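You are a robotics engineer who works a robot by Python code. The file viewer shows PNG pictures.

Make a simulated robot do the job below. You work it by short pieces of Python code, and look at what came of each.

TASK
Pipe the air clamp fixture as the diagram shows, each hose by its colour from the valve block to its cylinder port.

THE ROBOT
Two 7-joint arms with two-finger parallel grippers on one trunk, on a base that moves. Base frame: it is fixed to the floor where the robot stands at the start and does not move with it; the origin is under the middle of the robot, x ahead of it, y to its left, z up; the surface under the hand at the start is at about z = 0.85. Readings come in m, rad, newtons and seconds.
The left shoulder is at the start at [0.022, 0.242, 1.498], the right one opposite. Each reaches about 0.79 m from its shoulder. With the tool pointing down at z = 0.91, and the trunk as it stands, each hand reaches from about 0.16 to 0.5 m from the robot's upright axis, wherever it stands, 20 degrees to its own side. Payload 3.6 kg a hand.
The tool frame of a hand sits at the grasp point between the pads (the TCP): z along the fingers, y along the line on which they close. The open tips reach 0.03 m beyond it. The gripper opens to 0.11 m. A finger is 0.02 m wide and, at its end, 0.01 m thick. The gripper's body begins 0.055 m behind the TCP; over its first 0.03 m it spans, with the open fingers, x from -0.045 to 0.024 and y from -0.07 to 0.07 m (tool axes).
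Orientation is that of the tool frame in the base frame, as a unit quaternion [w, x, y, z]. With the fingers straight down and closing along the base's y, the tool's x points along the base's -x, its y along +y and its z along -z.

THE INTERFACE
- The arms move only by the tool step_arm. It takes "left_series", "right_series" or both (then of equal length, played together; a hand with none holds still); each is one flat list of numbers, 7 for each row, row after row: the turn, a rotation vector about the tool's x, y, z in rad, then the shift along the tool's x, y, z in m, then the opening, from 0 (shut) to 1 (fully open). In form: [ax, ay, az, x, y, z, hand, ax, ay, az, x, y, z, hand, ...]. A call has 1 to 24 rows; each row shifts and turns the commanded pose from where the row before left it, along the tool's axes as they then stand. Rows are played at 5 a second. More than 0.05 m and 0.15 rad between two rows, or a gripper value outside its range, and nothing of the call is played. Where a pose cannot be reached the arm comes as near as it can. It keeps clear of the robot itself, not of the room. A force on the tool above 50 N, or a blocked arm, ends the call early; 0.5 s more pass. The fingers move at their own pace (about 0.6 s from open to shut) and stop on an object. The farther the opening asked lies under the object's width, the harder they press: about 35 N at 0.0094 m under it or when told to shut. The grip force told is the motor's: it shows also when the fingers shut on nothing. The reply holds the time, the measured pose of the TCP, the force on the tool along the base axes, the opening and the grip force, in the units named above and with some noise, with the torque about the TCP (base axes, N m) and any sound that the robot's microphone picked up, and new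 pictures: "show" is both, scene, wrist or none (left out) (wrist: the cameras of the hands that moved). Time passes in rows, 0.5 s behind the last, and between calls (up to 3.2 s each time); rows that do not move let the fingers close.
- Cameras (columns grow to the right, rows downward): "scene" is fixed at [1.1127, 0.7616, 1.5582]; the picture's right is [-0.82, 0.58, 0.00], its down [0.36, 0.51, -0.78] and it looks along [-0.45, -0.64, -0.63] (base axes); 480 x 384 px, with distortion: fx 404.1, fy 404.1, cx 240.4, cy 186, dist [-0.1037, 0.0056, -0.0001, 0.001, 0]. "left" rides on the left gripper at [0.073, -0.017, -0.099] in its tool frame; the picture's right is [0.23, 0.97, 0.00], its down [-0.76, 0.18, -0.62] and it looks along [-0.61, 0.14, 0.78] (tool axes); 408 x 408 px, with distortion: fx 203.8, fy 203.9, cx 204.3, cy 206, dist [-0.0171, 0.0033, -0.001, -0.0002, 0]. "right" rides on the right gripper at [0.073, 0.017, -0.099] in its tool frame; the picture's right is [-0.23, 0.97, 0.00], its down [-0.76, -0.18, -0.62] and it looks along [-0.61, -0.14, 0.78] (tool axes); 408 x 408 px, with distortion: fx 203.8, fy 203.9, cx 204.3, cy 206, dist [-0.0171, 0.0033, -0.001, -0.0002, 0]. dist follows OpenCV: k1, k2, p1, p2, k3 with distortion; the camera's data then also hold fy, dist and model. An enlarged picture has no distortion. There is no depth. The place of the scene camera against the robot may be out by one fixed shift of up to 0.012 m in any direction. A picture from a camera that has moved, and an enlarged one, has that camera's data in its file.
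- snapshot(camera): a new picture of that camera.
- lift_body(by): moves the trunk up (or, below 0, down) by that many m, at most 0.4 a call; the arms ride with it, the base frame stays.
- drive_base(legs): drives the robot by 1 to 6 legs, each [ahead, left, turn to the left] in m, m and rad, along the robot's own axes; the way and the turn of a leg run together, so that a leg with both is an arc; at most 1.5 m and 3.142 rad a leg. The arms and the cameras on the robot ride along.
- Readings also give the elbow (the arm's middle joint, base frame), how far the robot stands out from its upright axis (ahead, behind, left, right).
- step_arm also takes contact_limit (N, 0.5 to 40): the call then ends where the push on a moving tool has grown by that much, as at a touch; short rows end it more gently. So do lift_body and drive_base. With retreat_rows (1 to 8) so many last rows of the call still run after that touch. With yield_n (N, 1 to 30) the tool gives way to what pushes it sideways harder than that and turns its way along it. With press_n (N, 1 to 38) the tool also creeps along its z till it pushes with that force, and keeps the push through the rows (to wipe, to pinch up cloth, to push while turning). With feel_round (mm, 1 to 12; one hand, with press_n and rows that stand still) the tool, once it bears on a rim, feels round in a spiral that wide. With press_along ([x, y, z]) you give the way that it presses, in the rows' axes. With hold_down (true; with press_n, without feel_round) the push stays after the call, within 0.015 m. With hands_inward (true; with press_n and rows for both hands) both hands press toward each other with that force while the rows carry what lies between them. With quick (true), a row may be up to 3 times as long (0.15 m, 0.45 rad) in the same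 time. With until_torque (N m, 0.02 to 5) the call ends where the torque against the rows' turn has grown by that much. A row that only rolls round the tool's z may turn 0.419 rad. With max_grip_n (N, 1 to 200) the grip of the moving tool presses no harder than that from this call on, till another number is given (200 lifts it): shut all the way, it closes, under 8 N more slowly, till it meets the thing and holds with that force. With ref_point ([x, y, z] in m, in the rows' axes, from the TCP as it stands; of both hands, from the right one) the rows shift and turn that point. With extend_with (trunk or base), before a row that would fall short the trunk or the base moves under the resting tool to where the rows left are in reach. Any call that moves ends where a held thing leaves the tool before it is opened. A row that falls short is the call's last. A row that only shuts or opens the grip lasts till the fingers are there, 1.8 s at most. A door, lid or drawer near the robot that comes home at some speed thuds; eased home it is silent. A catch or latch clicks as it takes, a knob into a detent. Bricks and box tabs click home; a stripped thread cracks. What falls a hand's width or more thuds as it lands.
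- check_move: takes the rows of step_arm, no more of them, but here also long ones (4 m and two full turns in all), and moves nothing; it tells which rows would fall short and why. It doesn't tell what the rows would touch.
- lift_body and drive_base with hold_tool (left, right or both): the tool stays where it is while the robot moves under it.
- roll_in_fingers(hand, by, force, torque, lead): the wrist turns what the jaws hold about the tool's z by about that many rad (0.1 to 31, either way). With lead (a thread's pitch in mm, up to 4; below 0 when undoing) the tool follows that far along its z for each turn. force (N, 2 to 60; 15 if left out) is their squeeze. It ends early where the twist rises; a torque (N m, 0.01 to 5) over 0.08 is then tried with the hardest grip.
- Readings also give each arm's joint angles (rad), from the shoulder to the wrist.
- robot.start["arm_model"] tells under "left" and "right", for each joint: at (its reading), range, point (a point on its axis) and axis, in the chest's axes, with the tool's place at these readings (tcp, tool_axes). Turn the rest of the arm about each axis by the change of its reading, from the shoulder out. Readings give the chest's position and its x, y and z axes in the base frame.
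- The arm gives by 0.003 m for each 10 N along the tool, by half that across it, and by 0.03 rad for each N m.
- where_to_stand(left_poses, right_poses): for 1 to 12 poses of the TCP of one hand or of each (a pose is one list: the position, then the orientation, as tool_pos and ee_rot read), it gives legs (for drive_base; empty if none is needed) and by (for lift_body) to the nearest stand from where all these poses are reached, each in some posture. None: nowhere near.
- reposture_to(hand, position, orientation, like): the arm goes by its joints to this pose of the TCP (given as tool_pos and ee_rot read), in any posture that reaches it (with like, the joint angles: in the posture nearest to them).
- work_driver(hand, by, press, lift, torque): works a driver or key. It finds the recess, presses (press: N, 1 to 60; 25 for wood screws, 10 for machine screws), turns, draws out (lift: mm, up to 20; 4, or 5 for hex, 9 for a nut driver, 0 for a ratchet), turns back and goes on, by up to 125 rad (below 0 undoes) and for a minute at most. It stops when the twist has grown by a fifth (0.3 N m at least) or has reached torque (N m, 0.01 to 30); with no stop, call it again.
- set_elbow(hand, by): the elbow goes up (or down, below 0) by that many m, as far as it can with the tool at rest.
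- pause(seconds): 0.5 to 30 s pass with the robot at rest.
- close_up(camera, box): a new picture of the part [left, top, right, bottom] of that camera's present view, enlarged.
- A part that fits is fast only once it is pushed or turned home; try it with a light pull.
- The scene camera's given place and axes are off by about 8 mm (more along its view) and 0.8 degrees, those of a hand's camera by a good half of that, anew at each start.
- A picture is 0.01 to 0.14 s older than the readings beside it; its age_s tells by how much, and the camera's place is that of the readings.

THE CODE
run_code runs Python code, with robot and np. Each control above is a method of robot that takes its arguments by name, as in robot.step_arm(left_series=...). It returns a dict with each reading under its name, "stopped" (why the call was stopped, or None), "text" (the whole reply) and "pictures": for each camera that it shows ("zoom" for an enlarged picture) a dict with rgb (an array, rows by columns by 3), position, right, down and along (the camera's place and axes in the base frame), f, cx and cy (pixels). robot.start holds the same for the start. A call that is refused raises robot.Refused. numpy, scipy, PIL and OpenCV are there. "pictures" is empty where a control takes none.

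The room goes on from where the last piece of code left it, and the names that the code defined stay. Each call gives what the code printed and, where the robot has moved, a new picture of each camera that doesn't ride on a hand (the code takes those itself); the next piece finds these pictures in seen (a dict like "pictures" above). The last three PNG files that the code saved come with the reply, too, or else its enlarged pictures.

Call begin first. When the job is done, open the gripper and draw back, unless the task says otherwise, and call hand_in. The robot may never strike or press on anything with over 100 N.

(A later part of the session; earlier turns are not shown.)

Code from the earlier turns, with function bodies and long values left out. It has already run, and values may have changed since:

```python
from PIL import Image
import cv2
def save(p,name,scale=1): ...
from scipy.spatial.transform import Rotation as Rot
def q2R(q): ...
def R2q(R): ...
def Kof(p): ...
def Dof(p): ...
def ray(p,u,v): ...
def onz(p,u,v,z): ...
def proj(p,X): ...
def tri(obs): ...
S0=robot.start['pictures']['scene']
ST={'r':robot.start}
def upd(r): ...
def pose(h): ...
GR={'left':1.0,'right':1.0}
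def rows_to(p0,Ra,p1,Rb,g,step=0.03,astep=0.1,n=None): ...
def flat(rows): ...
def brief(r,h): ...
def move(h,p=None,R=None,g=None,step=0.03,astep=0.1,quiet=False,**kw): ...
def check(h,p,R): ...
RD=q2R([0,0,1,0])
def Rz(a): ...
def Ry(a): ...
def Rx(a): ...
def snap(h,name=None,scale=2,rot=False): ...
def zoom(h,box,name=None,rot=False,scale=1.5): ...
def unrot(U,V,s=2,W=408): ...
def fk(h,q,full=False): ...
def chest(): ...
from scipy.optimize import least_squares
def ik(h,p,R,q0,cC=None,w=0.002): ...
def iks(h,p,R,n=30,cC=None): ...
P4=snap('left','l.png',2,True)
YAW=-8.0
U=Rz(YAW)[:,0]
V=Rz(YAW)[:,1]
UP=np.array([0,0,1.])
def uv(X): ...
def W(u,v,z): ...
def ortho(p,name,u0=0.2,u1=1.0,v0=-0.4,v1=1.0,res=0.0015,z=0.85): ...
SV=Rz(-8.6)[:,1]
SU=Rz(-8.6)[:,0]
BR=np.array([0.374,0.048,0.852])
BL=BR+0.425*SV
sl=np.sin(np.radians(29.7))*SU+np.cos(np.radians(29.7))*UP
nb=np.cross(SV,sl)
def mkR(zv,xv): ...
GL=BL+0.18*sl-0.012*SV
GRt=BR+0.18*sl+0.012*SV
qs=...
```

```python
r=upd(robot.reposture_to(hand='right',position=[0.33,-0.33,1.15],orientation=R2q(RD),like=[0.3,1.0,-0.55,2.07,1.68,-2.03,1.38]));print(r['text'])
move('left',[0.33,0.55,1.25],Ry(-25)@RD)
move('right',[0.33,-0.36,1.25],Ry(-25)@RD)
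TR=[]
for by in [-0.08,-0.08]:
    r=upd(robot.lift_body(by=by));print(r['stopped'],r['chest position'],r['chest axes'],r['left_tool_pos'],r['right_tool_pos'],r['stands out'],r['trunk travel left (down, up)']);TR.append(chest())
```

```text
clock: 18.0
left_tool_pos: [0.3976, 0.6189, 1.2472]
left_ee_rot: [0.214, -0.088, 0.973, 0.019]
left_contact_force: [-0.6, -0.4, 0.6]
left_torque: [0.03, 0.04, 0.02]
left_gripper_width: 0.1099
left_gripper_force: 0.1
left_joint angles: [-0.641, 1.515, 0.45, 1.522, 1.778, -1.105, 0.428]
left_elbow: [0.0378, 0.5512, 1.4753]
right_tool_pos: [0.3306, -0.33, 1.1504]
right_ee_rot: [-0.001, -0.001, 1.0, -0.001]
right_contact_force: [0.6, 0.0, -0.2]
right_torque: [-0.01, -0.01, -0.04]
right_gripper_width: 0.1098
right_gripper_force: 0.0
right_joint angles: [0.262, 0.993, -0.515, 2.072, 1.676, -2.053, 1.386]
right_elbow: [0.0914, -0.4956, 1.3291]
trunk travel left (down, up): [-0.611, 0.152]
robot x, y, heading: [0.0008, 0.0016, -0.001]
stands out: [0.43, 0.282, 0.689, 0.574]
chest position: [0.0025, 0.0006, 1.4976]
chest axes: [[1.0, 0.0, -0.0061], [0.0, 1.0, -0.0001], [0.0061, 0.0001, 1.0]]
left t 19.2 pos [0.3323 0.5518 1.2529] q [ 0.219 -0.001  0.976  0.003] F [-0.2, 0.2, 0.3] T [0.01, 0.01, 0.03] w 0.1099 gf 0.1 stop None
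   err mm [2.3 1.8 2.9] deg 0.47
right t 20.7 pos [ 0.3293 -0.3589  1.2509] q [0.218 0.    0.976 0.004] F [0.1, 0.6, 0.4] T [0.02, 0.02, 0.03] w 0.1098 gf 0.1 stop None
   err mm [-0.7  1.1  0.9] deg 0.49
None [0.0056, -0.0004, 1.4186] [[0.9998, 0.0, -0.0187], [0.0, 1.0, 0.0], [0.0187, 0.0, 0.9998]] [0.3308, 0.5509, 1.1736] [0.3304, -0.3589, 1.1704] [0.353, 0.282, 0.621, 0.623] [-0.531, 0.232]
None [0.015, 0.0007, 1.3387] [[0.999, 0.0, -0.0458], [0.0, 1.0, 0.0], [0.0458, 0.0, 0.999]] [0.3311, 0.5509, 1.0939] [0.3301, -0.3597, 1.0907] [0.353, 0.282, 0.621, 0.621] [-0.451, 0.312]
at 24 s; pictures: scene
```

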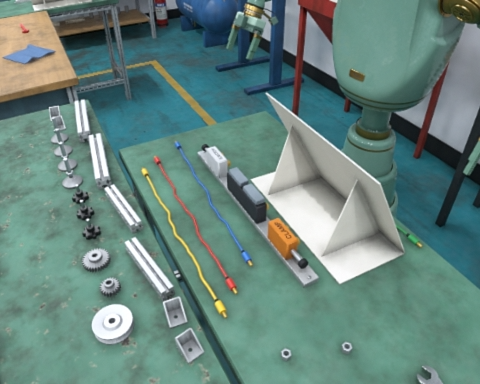

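```python
r=upd(robot.lift_body(by=-0.06));print(r['stopped'],r['chest position'],r['chest axes'],r['left_tool_pos'],r['right_tool_pos'],r['stands out'],r['trunk travel left (down, up)']);TR.append(chest())
for h,G,zs in [('left',GL,-1),('right',GRt,1)]:
  for tilt in [0,30]:
    for xs in [1,-1]:
        zv=zs*SV*np.cos(np.radians(tilt))+sl*np.sin(np.radians(tilt))*-1
        Rg=mkR(zv,xs*sl)
        c,C=chest()
        qs=iks(h,G,Rg,12,(c+np.array([0.08,0.0,0]),C))
        print(h,tilt,xs,[(round(a,2),np.round(b,2).tolist(),np.round(c,2).tolist()) for a,b,c in qs[:2]])
print(ST['r']['left_joint angles'],ST['r']['right_joint angles'])
```

```text
None [0.0278, -0.0006, 1.279] [[0.997, 0.0, -0.0779], [0.0, 1.0, 0.0], [0.0779, 0.0, 0.997]] [0.3311, 0.5513, 1.0325] [0.3297, -0.3591, 1.0298] [0.353, 0.282, 0.621, 0.62] [-0.391, 0.372]
left 0 1 []
left 0 -1 []
left 30 1 []
left 30 -1 []
right 0 1 [(np.float64(0.73), [0.78, 0.6, -1.38, 1.79, -0.29, 0.33, -1.71], [0.31, -0.39, 1.07]), (np.float64(0.73), [0.69, 0.58, -1.26, 1.79, -0.6, 0.36, -1.46], [0.29, -0.39, 1.06])]
right 0 -1 [(np.float64(0.73), [0.89, 0.61, -1.52, 1.79, 0.13, 0.33, 1.07], [0.33, -0.4, 1.09]), (np.float64(0.73), [0.89, 0.61, -1.52, 1.79, 0.13, 0.33, 1.08], [0.33, -0.4, 1.09])]
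right 30 1 [(np.float64(0.73), [0.98, 0.55, -1.34, 1.79, -1.53, 0.78, -0.55], [0.35, -0.38, 1.11]), (np.float64(0.73), [1.27, 0.56, -1.7, 1.79, -1.09, 0.5, -0.68], [0.39, -0.38, 1.17])]
right 30 -1 [(np.float64(0.73), [0.67, 0.41, -0.92, 1.79, 1.85, -1.17, 0.01], [0.31, -0.35, 1.04]), (np.float64(0.73), [0.84, 0.5, -1.15, 1.79, 1.93, -0.94, -0.07], [0.33, -0.37, 1.08])]
[-0.731, 1.056, 0.888, 1.991, 1.691, -1.52, 0.457] [-0.539, 1.295, 0.394, 2.501, 1.389, -1.55, 1.281]
at 25 s; pictures: scene
```

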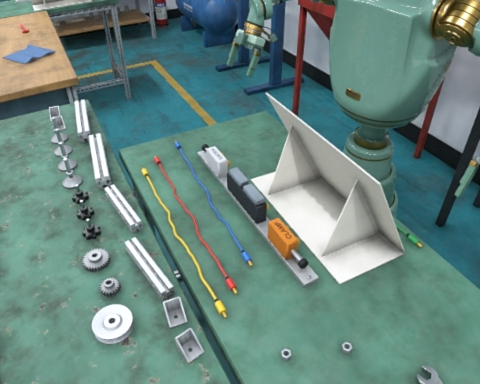

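```python
RgR=mkR(SV*np.cos(np.radians(30))-sl*np.sin(np.radians(30)),-sl)
pre=GRt-0.08*RgR[:,2]
print(check('right',[0.42,-0.2,1.08],RgR))
move('right',[0.42,-0.2,1.08],RgR,g=0.4)
print(check('right',pre,RgR))
move('right',pre,RgR)
P5=snap('right','r.png',2,True)
print(ST['r']['right_joint angles'])
print(proj(P5,[GRt,BR,BR+0.3*sl]))
```

```text
every row is in reach
right t 28.4 pos [ 0.421 -0.2    1.078] q [ 0.224 -0.45   0.718  0.482] F [-0.8, -0.2, -1.2] T [0.03, 0.01, 0.02] w 0.0435 gf 0.2 stop None
   err mm [ 1.  0. -2.] deg 0.35
every row is in reach
right t 30.3 pos [ 0.4742 -0.0257  1.0443] q [ 0.219 -0.447  0.722  0.481] F [0.2, -0.2, 0.4] T [-0.01, 0.01, -0.01] w 0.0435 gf 0.1 stop None
   err mm [ 1.  -0.8  1.2] deg 0.63
[0.782, 0.394, -0.675, 1.531, 2.135, -1.531, -0.03]
[[202.7696 147.4268]
 [154.4151 -89.5702]
 [226.3731 274.1683]]
at 30 s; pictures: scene, r.png
```

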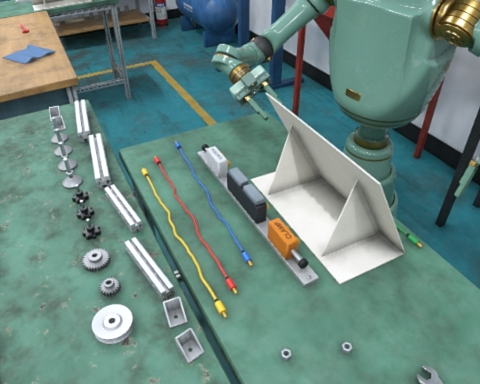

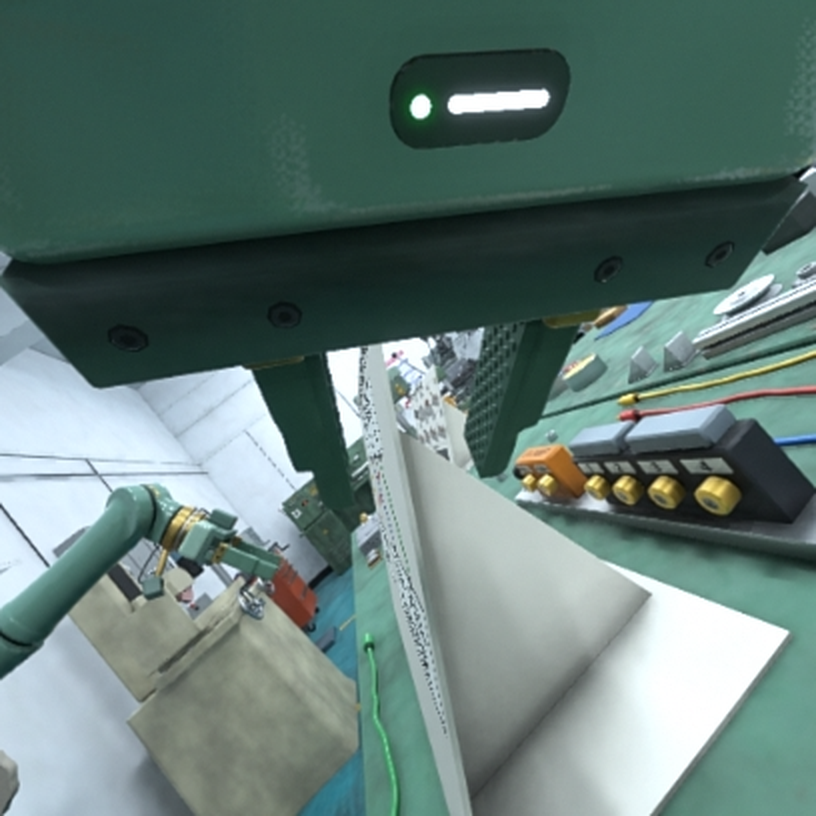

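```python
move('right',GRt,RgR,contact_limit=5)
def hold(h,g=None,n=4,**kw):
    if g is not None: GR[h]=g
    r=upd(robot.step_arm(**{h+'_series':flat([[0,0,0,0,0,0,GR[h]]]*n)},show='none',**kw));brief(r,h);return r
hold('right',0.12)
P6=snap('right','r.png',2,True)
```

```text
right t 34.0 pos [0.4637 0.0458 1.0071] q [ 0.222 -0.449  0.718  0.483] F [0.6, -1.0, 0.3] T [-0.01, 0.02, 0.03] w 0.0435 gf 0.0 stop None
   err mm [-0.3 -0.7 -1.3] deg 0.07
right t 35.1 pos [0.4635 0.0454 1.0065] q [ 0.222 -0.449  0.718  0.483] F [0.3, -0.6, 0.6] T [-0.03, -0.01, 0.0] w 0.0137 gf 0.1 stop None
at 35 s; pictures: scene, r.png
```

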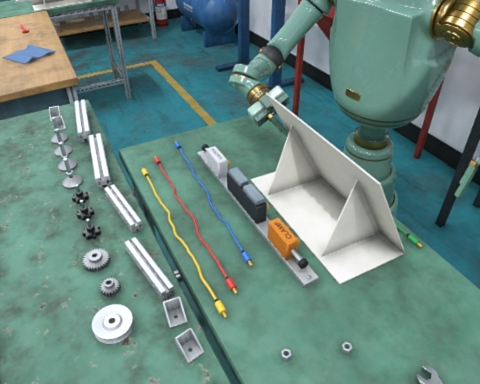

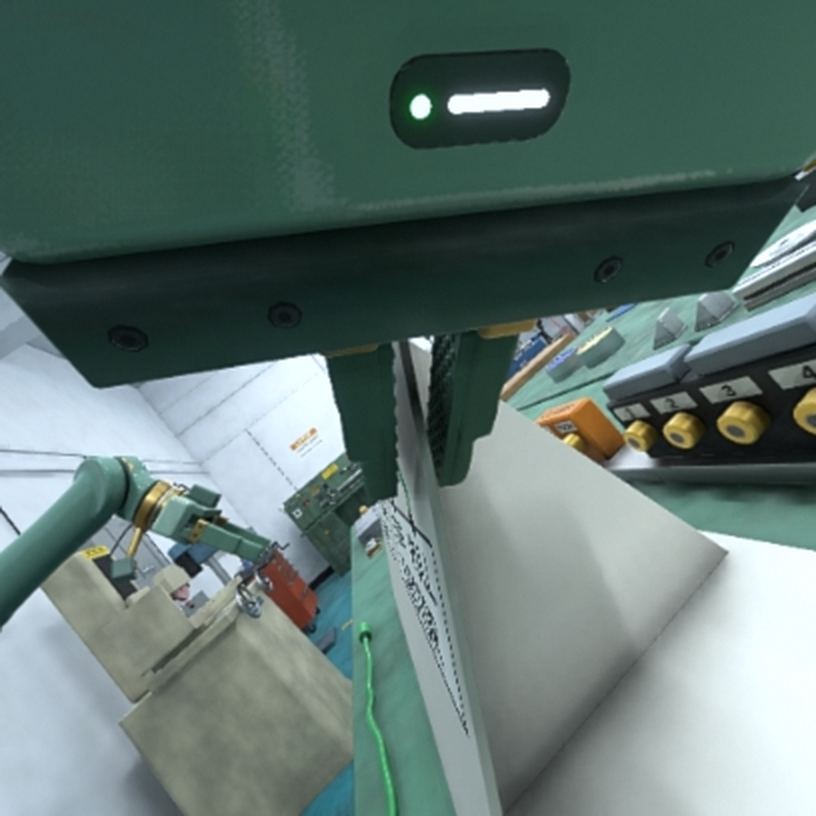

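```python
Zs0=zoom('scene',[235,140,315,204],'a.png')
p0=pose('right')[0]
move('right',p0-0.014*SU,RgR,step=0.002,contact_limit=6)
hold('right')
Zs1=zoom('scene',[235,140,315,204],'b.png')
```

```text
right t 37.0 pos [0.4506 0.0483 1.0065] q [ 0.222 -0.449  0.718  0.483] F [0.3, -0.1, 0.2] T [-0.01, -0.02, -0.04] w 0.0137 gf 0.3 stop None
   err mm [0.9 0.8 0. ] deg 0.07
right t 37.9 pos [0.4508 0.0484 1.0067] q [ 0.222 -0.449  0.718  0.483] F [0.9, 0.0, -1.3] T [-0.01, 0.0, -0.05] w 0.0137 gf 0.6 stop None
at 38 s; pictures: scene, a.png, b.png
```

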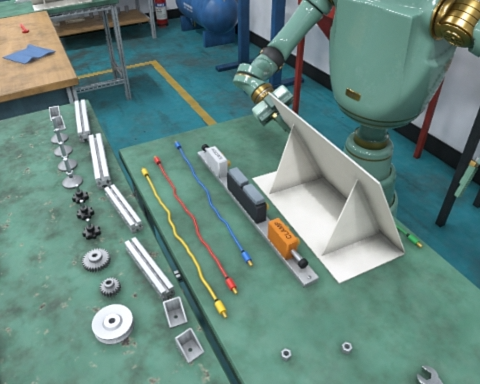

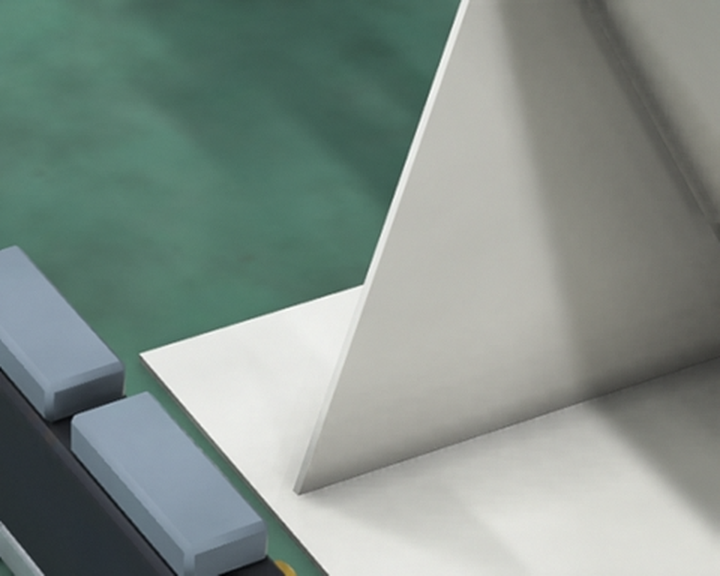

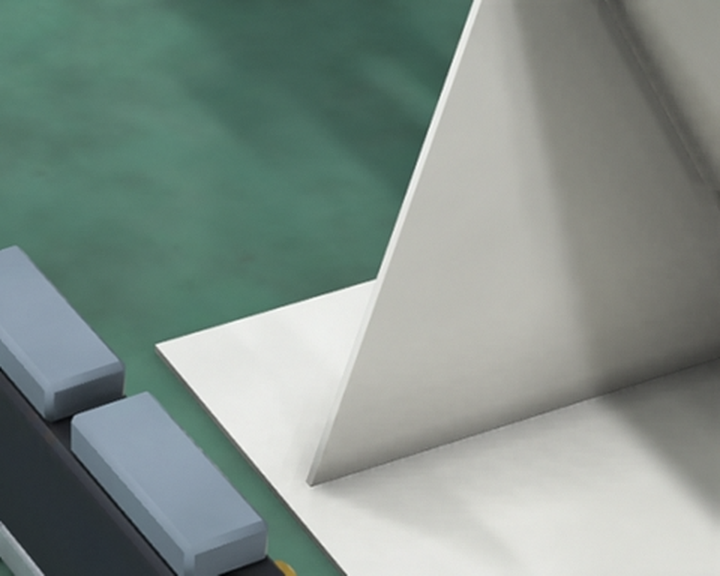

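```python
hold('right',0.35)
p0=pose('right')[0]
move('right',p0-0.1*RgR[:,2],RgR)
move('right',[0.36,-0.3,1.05],Ry(-25)@RD)
Ru=Rz(40)@Ry(-25)@RD
print(check('right',[0.2,-0.5,0.88],Ru))
move('right',[0.22,-0.5,1.0],Ry(-25)@RD,g=1.0)
move('right',[0.2,-0.5,0.88],Ru)
P7=snap('right','r.png',2,True)
```

```text
right t 39.1 pos [0.4493 0.0488 1.0074] q [ 0.222 -0.449  0.718  0.483] F [-0.5, -0.1, 0.8] T [0.02, 0.02, 0.01] w 0.0386 gf 0.0 stop None
right t 40.4 pos [ 0.4611 -0.0423  1.0488] q [ 0.223 -0.449  0.718  0.483] F [-1.2, -0.3, -0.3] T [-0.04, 0.03, -0.02] w 0.0386 gf 0.0 stop None
   err mm [ 0.3 -1.8 -2. ] deg 0.16
right t 43.8 pos [ 0.3606 -0.2997  1.0512] q [ 0.215 -0.001  0.977  0.001] F [0.9, -0.3, -0.4] T [0.02, 0.02, -0.02] w 0.0386 gf 0.0 stop None
   err mm [0.6 0.3 1.2] deg 0.24
every row is in reach
right t 44.7 pos [ 0.3509 -0.3156  1.0475] q [0.213 0.    0.977 0.002] F [0.5, 0.3, -0.4] T [0.0, 0.02, 0.02] w 0.11 gf 0.0 stop None
   err mm [130.9 184.4  47.5] deg 0.46
right t 47.3 pos [ 0.1988 -0.4987  0.8806] q [ 0.203 -0.334  0.917  0.075] F [0.1, 0.4, 1.0] T [-0.02, 0.0, 0.02] w 0.11 gf 0.0 stop None
   err mm [-1.2  1.3  0.6] deg 0.12
at 47 s; pictures: scene, r.png
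```

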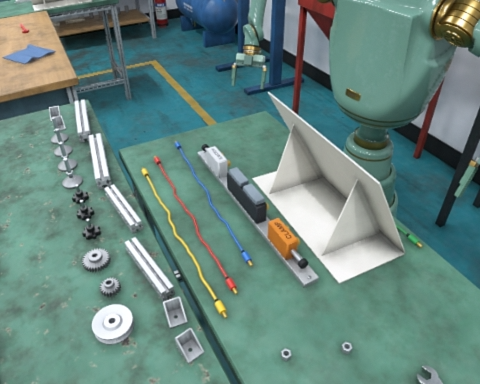

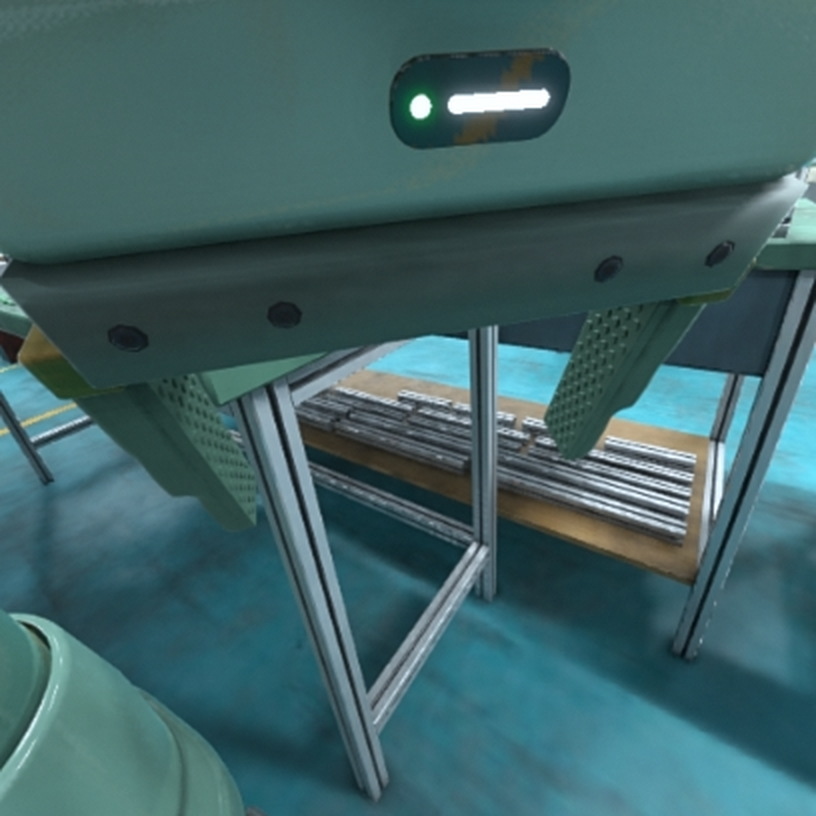

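```python
STD=('clock','left_','right_','trunk travel','robot x','stands out','chest ','left joints allow','right joints allow')
def extra(r): return [s for s in r['text'].split('\n') if s.strip() and not s.startswith(STD)]
def brief(r,h):
    p=np.array(r[h+'_tool_pos']);F=np.array(r[h+'_contact_force'])
    print(h,'t',r.get('clock'),'uvz',uv(p),'Fuvz',np.round(uv(F),1),'T',r[h+'_torque'],'w',r[h+'_gripper_width'],'gf',r[h+'_gripper_force'],'stop',r['stopped'],extra(r))
class Short(Exception): pass
def move(h,p=None,R=None,g=None,step=0.03,astep=0.1,quiet=False,tol=0.012,**kw):
    p0,Ra=pose(h)
    p=p0 if p is None else np.array(p,float); R=Ra if R is None else R
    if g is not None: GR[h]=g
    rows=rows_to(p0,Ra,p,R,GR[h],step,astep)
    for i in range(0,len(rows),24):
        r=upd(robot.step_arm(**{h+'_series':flat(rows[i:i+24])},show='none',**kw))
        if r['stopped'] or any('reach' in s for s in extra(r)): break
    p1,R1=pose(h);ang=np.degrees(Rot.from_matrix(R1.T@R).magnitude())
    bad=(np.linalg.norm(p1-p)>tol or ang>4)
    if not quiet or r['stopped'] or bad or extra(r):
        brief(r,h); print('   err mm',np.round(uv(p1-p)*1000,1),'deg',round(ang,2),'q',r[h+'_joint angles'])
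    if bad and 'contact_limit' not in kw: raise Short('move ended short')
    return r
print(ST['r']['text'])
move('right',[0.22,-0.5,1.1],Ry(-25)@RD)
move('right',[0.36,-0.35,1.22],Ry(-35)@RD)
move('left',[0.36,0.45,1.22],Ry(-35)@RD)
```

```text
clock: 47.3
left_tool_pos: [0.3318, 0.5513, 1.0337]
left_ee_rot: [0.218, -0.001, 0.976, 0.002]
left_contact_force: [0.4, -0.3, 0.1]
left_torque: [0.0, -0.03, -0.01]
left_gripper_width: 0.1099
left_gripper_force: 0.1
left_joint angles: [-0.731, 1.056, 0.89, 1.993, 1.691, -1.522, 0.457]
left_elbow: [-0.0359, 0.5222, 1.1744]
right_tool_pos: [0.1988, -0.4987, 0.8806]
right_ee_rot: [0.203, -0.334, 0.917, 0.075]
right_contact_force: [0.1, 0.4, 1.0]
right_torque: [-0.02, 0.0, 0.02]
right_gripper_width: 0.11
right_gripper_force: 0.0
right_joint angles: [0.075, 1.838, -1.278, 1.923, 0.37, 0.222, 0.503]
right_elbow: [0.0588, -0.5504, 1.3342]
right joints allow a turn about the tool's z of: [3.316, -4.887]
trunk travel left (down, up): [-0.391, 0.372]
robot x, y, heading: [0.0008, 0.0016, -0.001]
stands out: [0.354, 0.282, 0.621, 0.619]
chest position: [0.0281, 0.0001, 1.2774]
chest axes: [[0.9969, 0.0, -0.0786], [0.0, 1.0, 0.0], [0.0786, 0.0, 0.9969]]
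right t 50.1 uvz [ 0.2879 -0.462   1.1006] Fuvz [-0.1 -1.  -0.1] T [-0.01, -0.01, 0.02] w 0.11 gf 0.0 stop None []
   err mm [0.5 2.5 0.6] deg 0.24 q [0.319, 2.56, -1.197, 2.402, -0.192, 0.15, 1.993]
right t 53.5 uvz [ 0.3423 -0.3886  1.1538] Fuvz [-0.   0.3  0.5] T [-0.01, 0.06, 0.0] w 0.11 gf 0.2 stop None ['right hand out of reach, approached as far as the arm can: row 4 (row 4: joint 4, 7 at its end (1 is at the shoulder); short by 0.01 m and 0.017 rad)']
   err mm [-62.9 -92.1 -66.2] deg 5.82 q [2.192, 2.079, -1.74, 2.51, -2.264, 1.81, 3.009]
Traceback (most recent call last):
  File "code19", line 24, in <module>
    move('right',[0.36,-0.35,1.22],Ry(-35)@RD)
    ~~~~^^^^^^^^^^^^^^^^^^^^^^^^^^^^^^^^^^^^^^
  File "code19", line 20, in move
    if bad and 'contact_limit' not in kw: raise Short('move ended short')
                                          ^^^^^^^^^^^^^^^^^^^^^^^^^^^^^^^
Short: move ended short
at 53 s; pictures: scene
```

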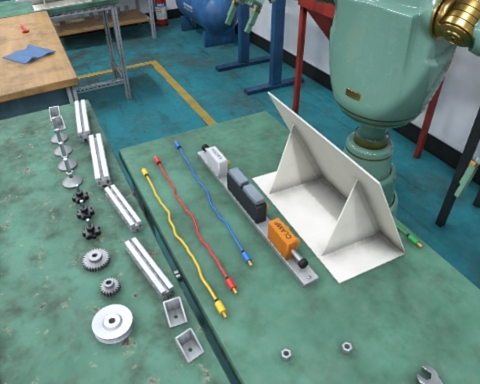

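```python
def lift(by,**kw):
    r=upd(robot.lift_body(by=by,**kw));print('lift',r['stopped'],r['chest position'],r['chest axes'][0],'L',uv(r['left_tool_pos']),'R',uv(r['right_tool_pos']),extra(r));TR.append(chest());return r
lift(0.15)
def repost(h,p,R,like):
    q,e=ik(h,p,R,np.array(like,float),w=0.0005)
    print('ik',np.round(q,2),round(e,4))
    r=upd(robot.reposture_to(hand=h,position=[float(x) for x in p],orientation=R2q(R),like=[float(x) for x in q]));brief(r,h);print(r[h+'_joint angles'],uv(r[h+'_elbow']));return r
repost('right',[0.42,-0.38,1.22],Ry(-25)@RD,[0.3,0.8,-0.5,2.0,1.7,-1.7,1.2])
move('left',[0.42,0.5,1.22],Ry(-25)@RD)
```

```text
lift None [0.0066, -0.0006, 1.4258] [0.9998, 0.0, -0.0174] L [0.2512 0.592  1.1812] R [ 0.3438 -0.3899  1.3046] []
ik [ 0.41  1.17 -0.29  2.12  1.63 -1.83  1.2 ] 0.0
right t 60.9 uvz [ 0.4697 -0.3176  1.2194] Fuvz [-0.6 -0.5  0.1] T [0.03, -0.03, 0.02] w 0.11 gf 0.0 stop None []
[0.429, 1.203, -0.344, 2.122, 1.614, -1.775, 1.187] [ 0.172  -0.5087  1.3269]
left t 62.3 uvz [0.3452 0.5526 1.2209] Fuvz [0.4 0.5 1.1] T [0.01, 0.01, 0.03] w 0.1099 gf 0.0 stop None []
   err mm [-1.1 -1.   0.9] deg 0.18 q [-0.599, 1.578, 0.503, 1.854, 1.749, -1.23, 0.668]
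at 62 s; pictures: scene
```

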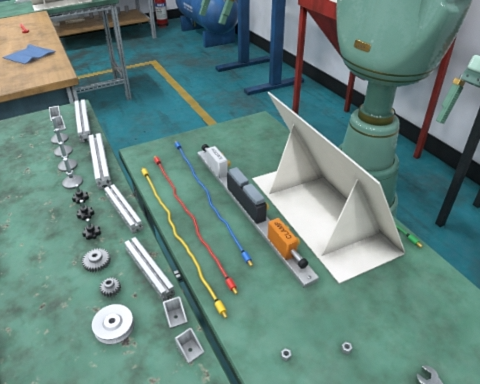

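```python
def drive(legs,**kw):
    r=upd(robot.drive_base(legs=legs,**kw));b=r['robot x, y, heading'];print('drive',r['stopped'],b,'uv',uv([b[0],b[1],0]),'deg',np.degrees(b[2]),extra(r));return r
drive([[0,0,float(np.radians(-8))],[0.02,0.27,0],[0.08,0,0]])
print(ST['r']['text'])
```

```text
drive None [0.136, 0.2544, -0.138] uv [0.0993 0.2709 0.    ] deg -7.906817572805362 []
clock: 66.5
left_tool_pos: [0.6208, 0.6932, 1.2201]
left_ee_rot: [0.215, 0.069, 0.974, -0.016]
left_contact_force: [0.5, -0.3, 0.2]
left_torque: [0.01, 0.02, -0.01]
left_gripper_width: 0.1099
left_gripper_force: 0.0
left_joint angles: [-0.6, 1.576, 0.503, 1.854, 1.747, -1.227, 0.667]
left_elbow: [0.2709, 0.7942, 1.4255]
right_tool_pos: [0.5018, -0.1792, 1.2183]
right_ee_rot: [0.216, 0.067, 0.974, -0.016]
right_contact_force: [-0.4, -0.6, -0.5]
right_torque: [0.01, 0.03, -0.01]
right_gripper_width: 0.11
right_gripper_force: 0.1
right_joint angles: [0.429, 1.203, -0.344, 2.122, 1.613, -1.773, 1.187]
right_elbow: [0.1647, -0.2826, 1.3247]
trunk travel left (down, up): [-0.541, 0.222]
robot x, y, heading: [0.136, 0.2544, -0.138]
stands out: [0.443, 0.321, 0.612, 0.606]
chest position: [0.1445, 0.2537, 1.4269]
chest axes: [[0.9905, -0.1361, -0.0179], [0.1361, 0.9907, -0.0001], [0.0177, -0.0023, 0.9998]]
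at 67 s; pictures: scene
```

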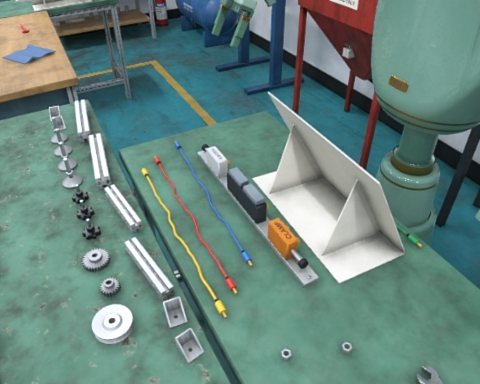

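```python
def board_axes(yaw):
    su=Rz(yaw)[:,0];sv=Rz(yaw)[:,1];s=np.sin(np.radians(30))*su+np.cos(np.radians(30))*UP
    return su,sv,s
su,sv,s_=board_axes(-7.5)
Gtop=W(0.507,0.313,1.112)-0.012*s_
for xs in [1,-1]:
    Rg=mkR(-s_,xs*sv)
    qs=iks('left',Gtop,Rg,20)
    for mg,q,e in qs[:4]:
        qq=q.copy();res=[]
        for t in np.linspace(0,1,7)[1:]:
            p=Gtop*(1-t)+W(0.41,0.68,1.11)*t
            qq,er=ik('left',p,Rz(90*t)@Rg,qq);res.append(round(er,4))
        print(xs,round(mg,2),np.round(q,2),uv(e),'->',np.round(qq,2),max(res))
```

```text
1 0.49 [ 1.15  0.16 -1.37  1.16  2.37 -2.25  0.25] [0.4115 0.5345 1.2981] -> [ 0.69  1.54 -1.16  1.82  2.34 -1.2   0.35] 0.0
1 0.49 [ 1.16  0.16 -1.39  1.16  2.37 -2.23  0.24] [0.4127 0.5351 1.3008] -> [ 0.73  1.55 -1.19  1.82  2.34 -1.2   0.35] 0.0
1 0.48 [ 1.08  0.14 -1.25  1.16  2.35 -2.38  0.33] [0.4042 0.53   1.2824] -> [ 0.46  1.54 -0.92  1.82  2.34 -1.21  0.36] 0.0
1 0.46 [ 1.21  0.17 -1.49  1.16  2.4  -2.14  0.18] [0.4179 0.537  1.3138] -> [ 0.88  1.55 -1.35  1.82  2.34 -1.19  0.34] 0.0
-1 0.57 [ 1.24  0.17 -1.54  1.15 -2.15  2.09 -1.28] [0.4206 0.5373 1.3212] -> [ 0.55  1.54 -1.02  1.82 -1.47  1.2  -0.31] 0.0
-1 0.53 [ 1.46  0.13 -1.93  1.15 -1.64  1.77 -1.19] [0.4354 0.5282 1.3756] -> [ 1.32  1.55 -1.8   1.82 -1.44  1.18 -0.31] 0.0
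-1 0.44 [ 1.56  0.08 -2.13  1.15 -1.38  1.63 -1.2 ] [0.4391 0.5144 1.4036] -> [ 1.71  1.54 -2.19  1.82 -1.42  1.16 -0.31] 0.0
-1 0.4 [ 1.58  0.07 -2.16  1.15 -1.34  1.61 -1.2 ] [0.4394 0.5117 1.4078] -> [ 1.77  1.54 -2.26  1.82 -1.42  1.16 -0.31] 0.0
at 67 s; pictures: none, as the robot has not moved
```

```python
Rg=mkR(-s_,sv)
pre=Gtop+0.09*s_
repost('left',pre+np.array([0,0,0.06]),Rg,[1.2,0.17,-1.45,1.2,2.39,-2.15,0.2])
move('left',pre,Rg,g=0.4)
P8=snap('left','l.png',2,True)
print(2*(407.25-proj(P8,[Gtop+0.012*s_,Gtop+0.012*s_+0.1*sv,Gtop+0.012*s_+0.2125*sv,Gtop-0.28*s_+0.2125*sv])))
```

```text
ik [ 1.51  0.12 -1.51  1.02  2.83 -2.42  0.34] 0.0
left t 70.5 uvz [0.5457 0.3123 1.2397] Fuvz [-0.1  0.1 -0.2] T [-0.01, 0.0, 0.03] w 0.1099 gf 0.1 stop None []
[1.525, 0.11, -1.531, 1.005, 2.843, -2.41, 0.319] [0.4378 0.519  1.407 ]
left t 71.6 uvz [0.5467 0.3148 1.1787] Fuvz [ 0.  -0.1 -0.5] T [0.0, -0.04, 0.01] w 0.0442 gf 0.0 stop None []
   err mm [ 0.7  1.4 -0.8] deg 0.38 q [1.391, 0.093, -1.491, 0.963, 2.642, -2.334, 0.206]
[[ 408.9914  515.4118]
 [ 337.9613  815.9999]
 [ -92.1175 2714.8629]
 [ 343.3945  957.8733]]
at 72 s; pictures: scene, l.png
```

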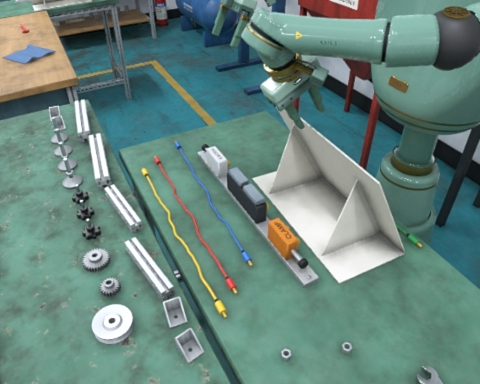

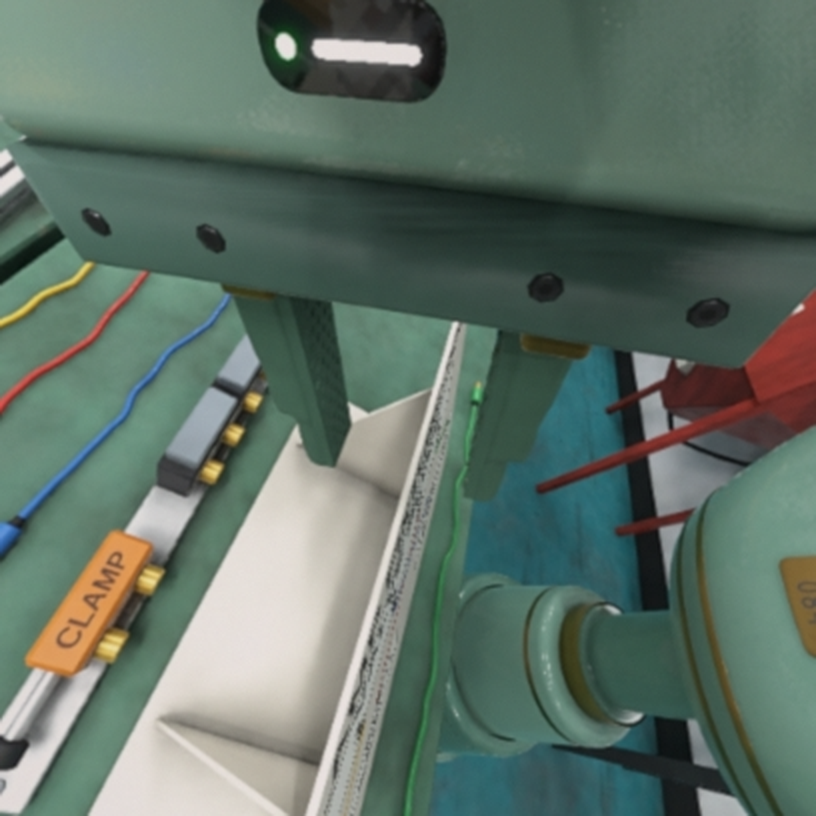

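```python
nrm=np.cross(sv,s_)
Gtop=Gtop+0.0035*nrm
move('left',Gtop+0.05*s_,Rg)
move('left',Gtop,Rg,contact_limit=5)
hold('left',0.12)
P9=snap('left','l.png',2,True)
```

```text
left t 72.3 uvz [0.5286 0.3127 1.143 ] Fuvz [ 0.1 -0.2  0.3] T [-0.02, 0.0, 0.01] w 0.0442 gf 0.0 stop None []
   err mm [-0.4 -0.5 -0.2] deg 0.47 q [1.307, 0.124, -1.475, 1.038, 2.531, -2.246, 0.183]
left t 74.7 uvz [0.504  0.3129 1.0999] Fuvz [ 0.7 -0.6  0.2] T [-0.02, -0.03, -0.01] w 0.0442 gf 0.0 stop None []
   err mm [-0.1 -0.1  0. ] deg 0.17 q [1.21, 0.155, -1.477, 1.127, 2.4, -2.152, 0.166]
left t 75.9 uvz [0.5044 0.3126 1.0995] Fuvz [-0.2 -1.3 -0.4] T [-0.01, -0.02, -0.01] w 0.0132 gf 0.1 stop None []
at 76 s; pictures: scene, l.png
```

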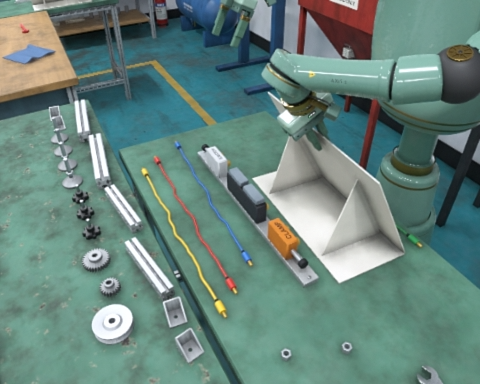

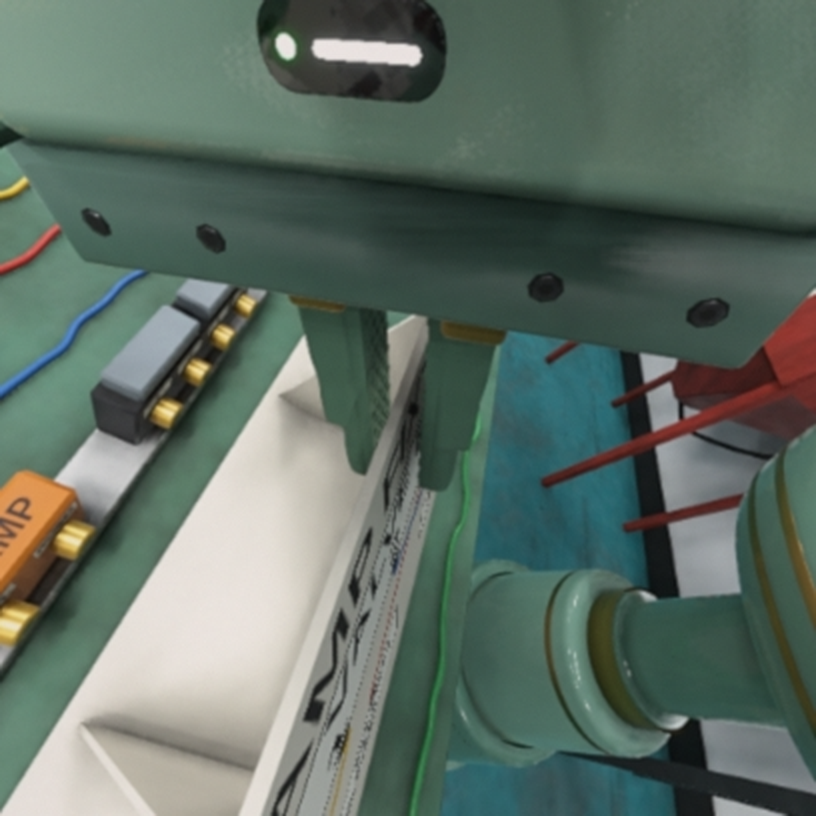

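```python
hold('left',0.0,n=5)
STAND_P,STAND_R=pose('left');print(uv(STAND_P))
move('left',STAND_P+[0,0,0.03],STAND_R,step=0.005,contact_limit=12)
hold('left')
P9=snap('left','l.png',2,True)
```

```text
left t 77.3 uvz [0.5038 0.3131 1.1003] Fuvz [-0.8  1.   0.9] T [-0.29, 0.06, -0.13] w 0.0029 gf 35.5 stop None []
[0.5038 0.3131 1.1003]
left t 79.1 uvz [0.5049 0.3134 1.1306] Fuvz [-0.3  0.2 -2.6] T [0.0, -0.13, -0.01] w 0.0028 gf 34.1 stop None []
   err mm [1.1 0.4 0.3] deg 0.72 q [1.271, 0.178, -1.489, 1.187, 2.478, -2.18, 0.229]
left t 79.9 uvz [0.5046 0.3135 1.1303] Fuvz [ 0.  -0.3 -2.9] T [-0.01, -0.14, -0.01] w 0.0028 gf 35.2 stop None []
at 80 s; pictures: scene, l.png
```

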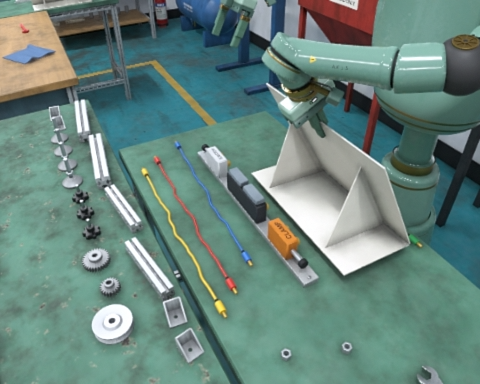

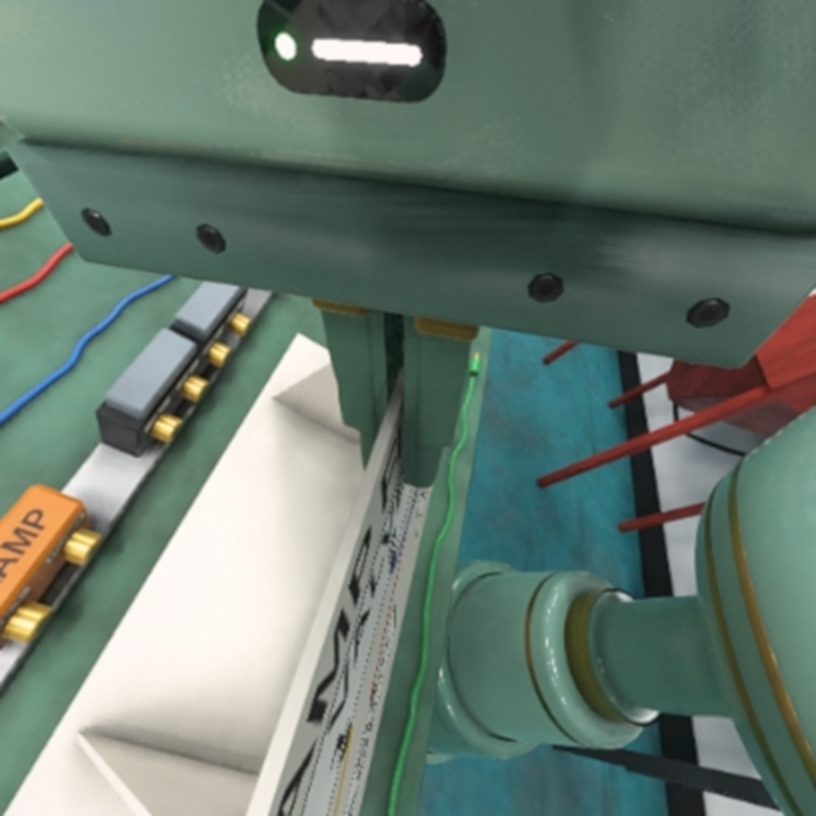

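```python
move('left',STAND_P+[0,0,0.10],STAND_R,step=0.015)
move('left',W(0.47,0.58,1.20),Rz(15)@STAND_R,step=0.02,astep=0.06)
move('left',W(0.40,0.685,1.19),Rz(89.5)@STAND_R,step=0.02,astep=0.07)
move('left',W(0.395,0.685,1.125),Rz(89.5)@STAND_R,step=0.015)
P9=snap('left','l.png',2,True)
```

```text
left t 81.3 uvz [0.5049 0.3119 1.2009] Fuvz [ 0.8 -0.5 -2.6] T [-0.03, -0.17, -0.02] w 0.0028 gf 34.7 stop None []
   err mm [ 1.1 -1.2  0.6] deg 0.42 q [1.429, 0.208, -1.518, 1.267, 2.691, -2.244, 0.332]
left t 84.6 uvz [0.4674 0.5807 1.1994] Fuvz [ 0.  -0.2 -3.2] T [0.01, -0.14, -0.02] w 0.0028 gf 34.8 stop None []
   err mm [-2.6  0.7 -0.6] deg 0.34 q [1.365, 0.993, -1.468, 1.66, 2.681, -2.258, 0.201]
left t 88.9 uvz [0.3991 0.685  1.1891] Fuvz [ 0.3  0.6 -2.4] T [0.13, 0.01, -0.01] w 0.0028 gf 34.8 stop None []
   err mm [-0.9  0.  -0.9] deg 0.52 q [1.161, 1.665, -1.421, 1.927, 2.464, -1.421, 0.497]
left t 91.0 uvz [0.3969 0.6853 1.1263] Fuvz [-0.7  0.5 -3.2] T [0.16, 0.01, -0.03] w 0.0028 gf 34.6 stop None []
   err mm [1.9 0.3 1.3] deg 0.21 q [1.059, 1.604, -1.513, 1.871, 2.358, -1.21, 0.335]
at 91 s; pictures: scene, l.png
```

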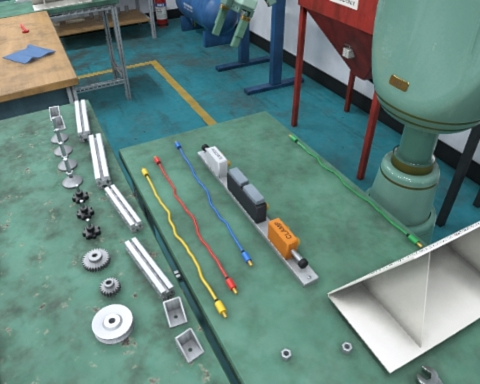

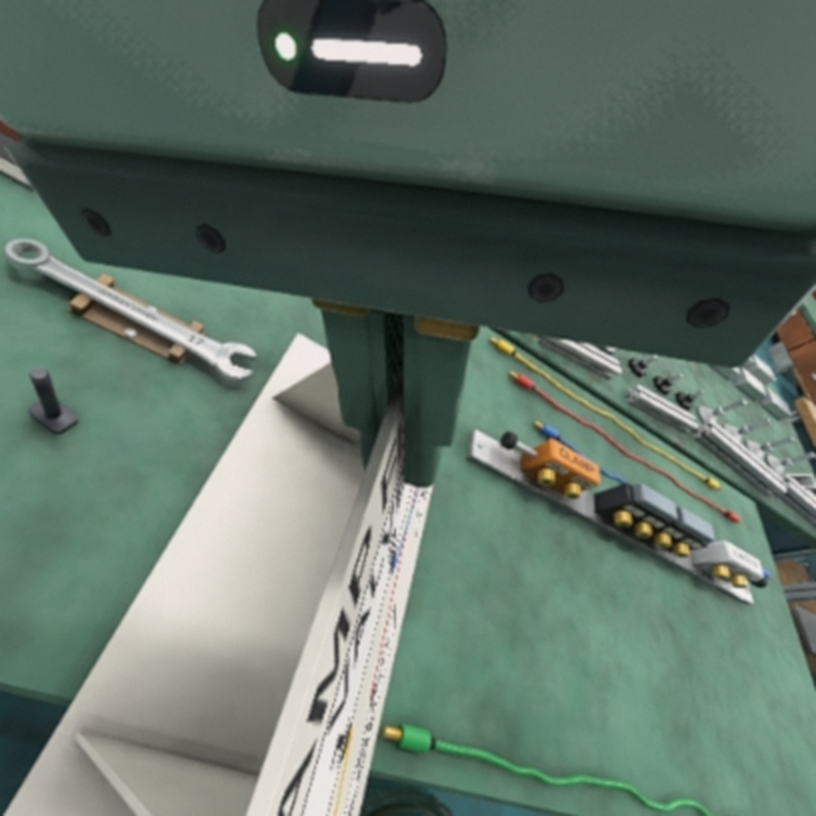

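```python
Rs=Rz(89.5)@STAND_R
move('left',W(0.397,0.686,1.0995),Rs,step=0.004,contact_limit=5)
hold('left')
STAND_P2,STAND_R2=pose('left')
hold('left',0.25,n=5)
move('left',STAND_P2-0.09*STAND_R2[:,2],STAND_R2,step=0.015)
P9=snap('left','l.png',2,True)
```

```text
left t 92.8 uvz [0.3981 0.6857 1.1017] Fuvz [ 0.1  0.  -0.3] T [0.06, -0.31, 0.1] w 0.0028 gf 35.1 stop None []
   err mm [ 1.1 -0.3  2.2] deg 0.22 q [1.018, 1.567, -1.543, 1.827, 2.34, -1.134, 0.264]
left t 93.8 uvz [0.398  0.6857 1.1017] Fuvz [-1.1  0.6  1.1] T [-0.02, -0.14, 0.03] w 0.0028 gf 34.7 stop None []
left t 95.2 uvz [0.3979 0.6846 1.1006] Fuvz [-0.   0.2  0. ] T [0.02, -0.01, 0.03] w 0.0276 gf 0.0 stop None []
left t 97.2 uvz [0.3967 0.7315 1.1788] Fuvz [-0.3  0.4  0.9] T [0.0, -0.04, 0.0] w 0.0276 gf 0.0 stop None []
   err mm [-0.5  0.8 -0.8] deg 0.2 q [1.091, 1.682, -1.4, 1.784, 2.529, -1.457, 0.328]
at 97 s; pictures: scene, l.png
```

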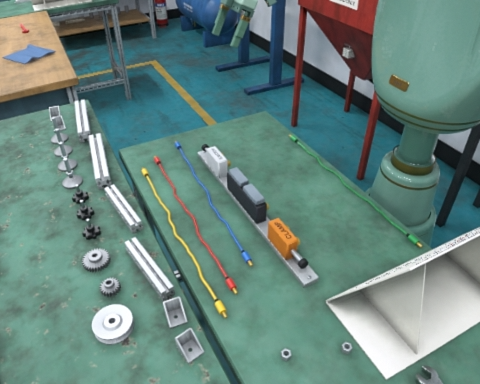

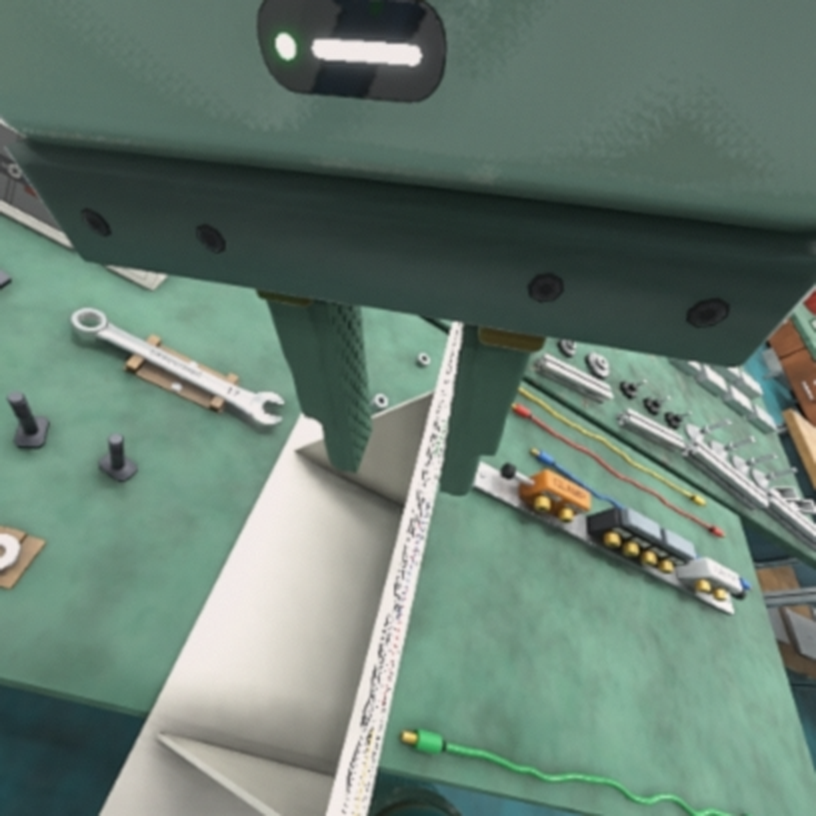

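```python
move('left',W(0.50,0.62,1.24),Rz(20)@Ry(-10)@RD)
obs=[((367,22),[0.0017,0.0005,1.4966],[[1.0,0.0,-0.0062],[0,1,0],[0.0062,0,1]]),((398,82),[0.1445,0.2537,1.4269],[[0.9905,-0.1361,-0.0179],[0.1361,0.9907,-0.0001],[0.0177,-0.0023,0.9998]]),((352,94),[0.0278,-0.0006,1.279],[[0.997,0,-0.0779],[0,1,0],[0.0779,0,0.997]])]
s=least_squares(lambda x:np.concatenate([proj(S0,np.array(c)+np.array(A).T@x)[0]-p for p,c,A in obs]),[0.15,0,-0.25]);print(s.x,s.fun)
for pl in [dict(left_poses=[list(W(0.81,0.455,0.881))+R2q(Rz(-98)@RD),list(W(0.56,0.39,0.91))+R2q(Rz(-8)@RD)],right_poses=[list(W(0.815,-0.07,0.881))+R2q(Rz(82)@RD),list(W(0.56,0.0,0.91))+R2q(Rz(-8)@RD)])]:
    print(robot.where_to_stand(**{k:[[float(x) for x in p] for p in v] for k,v in pl.items()})['text'])
Sn=snap('scene'); ortho(Sn,'o.png',u0=0.2,u1=0.9,v0=-0.3,v1=0.8,res=0.0012);
```

```text
left t 99.4 uvz [0.4985 0.6209 1.2402] Fuvz [-0.3 -0.5 -0.1] T [0.0, -0.02, -0.01] w 0.0276 gf 0.2 stop None []
   err mm [-1.5  0.9  0.2] deg 0.49 q [1.375, 1.227, -1.318, 2.072, 2.002, -1.951, 1.946]
[ 0.1353  0.0048 -0.2756] [-0.6573 -0.9827  0.0771  1.7774  0.4331 -1.2368]
legs: []
by: -0.5
at 99 s; pictures: scene, o.png
```

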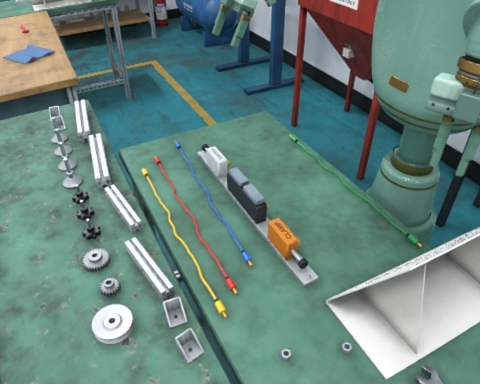

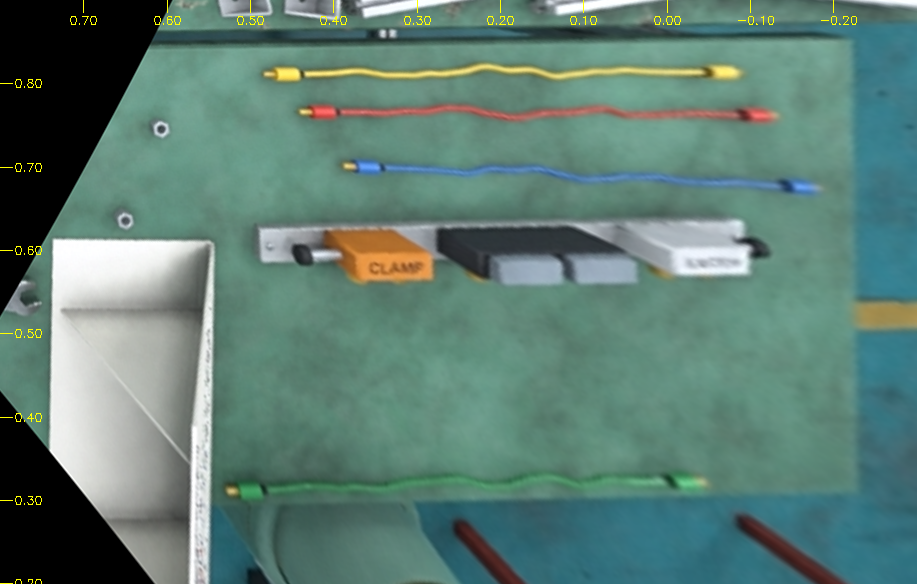

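```python
drive([[0.02,-0.10,0]])
RB=Rz(YAW)@RD
move('right',W(0.50,0.0,1.18),Rz(YAW)@Ry(-25)@RD)
move('left',W(0.52,0.42,1.20),Rz(YAW)@Ry(-25)@RD,g=1.0)
lift(-0.11)
print(ST['r']['left_joint angles'],uv(ST['r']['left_elbow']),ST['r']['right_joint angles'],uv(ST['r']['right_elbow']))
Pr=snap('right','r.png',2,True);Pl=snap('left','l.png',2,True)
```

```text
drive None [0.1422, 0.1505, -0.142] uv [0.1199 0.1688 0.    ] deg -8.136000690857689 []
right t 103.4 uvz [ 0.4999 -0.0006  1.1795] Fuvz [-0.5  0.9  0.2] T [0.04, 0.02, 0.02] w 0.11 gf 0.0 stop None []
   err mm [-0.1 -0.6 -0.5] deg 0.2 q [0.738, 0.71, -0.923, 2.337, 1.536, -2.334, 2.035]
left t 105.2 uvz [0.5198 0.4191 1.1983] Fuvz [ 0.   0.7 -0.2] T [0.01, 0.03, 0.01] w 0.1098 gf 0.1 stop None []
   err mm [-0.2 -0.9 -1.7] deg 0.2 q [1.185, 1.087, -1.328, 2.3, 1.482, -1.733, 1.738]
lift None [0.1633, 0.1507, 1.316] [0.9891, -0.1362, -0.0563] L [0.519  0.4209 1.0898] R [ 0.4985 -0.001   1.0699] []
[1.119, 1.098, -1.211, 2.356, 1.499, -1.806, 1.77] [0.3096 0.6808 1.2429] [1.089, 0.84, -1.281, 2.384, 1.504, -2.066, 2.105] [ 0.3633 -0.286   1.2052]
at 107 s; pictures: scene, r.png, l.png
```

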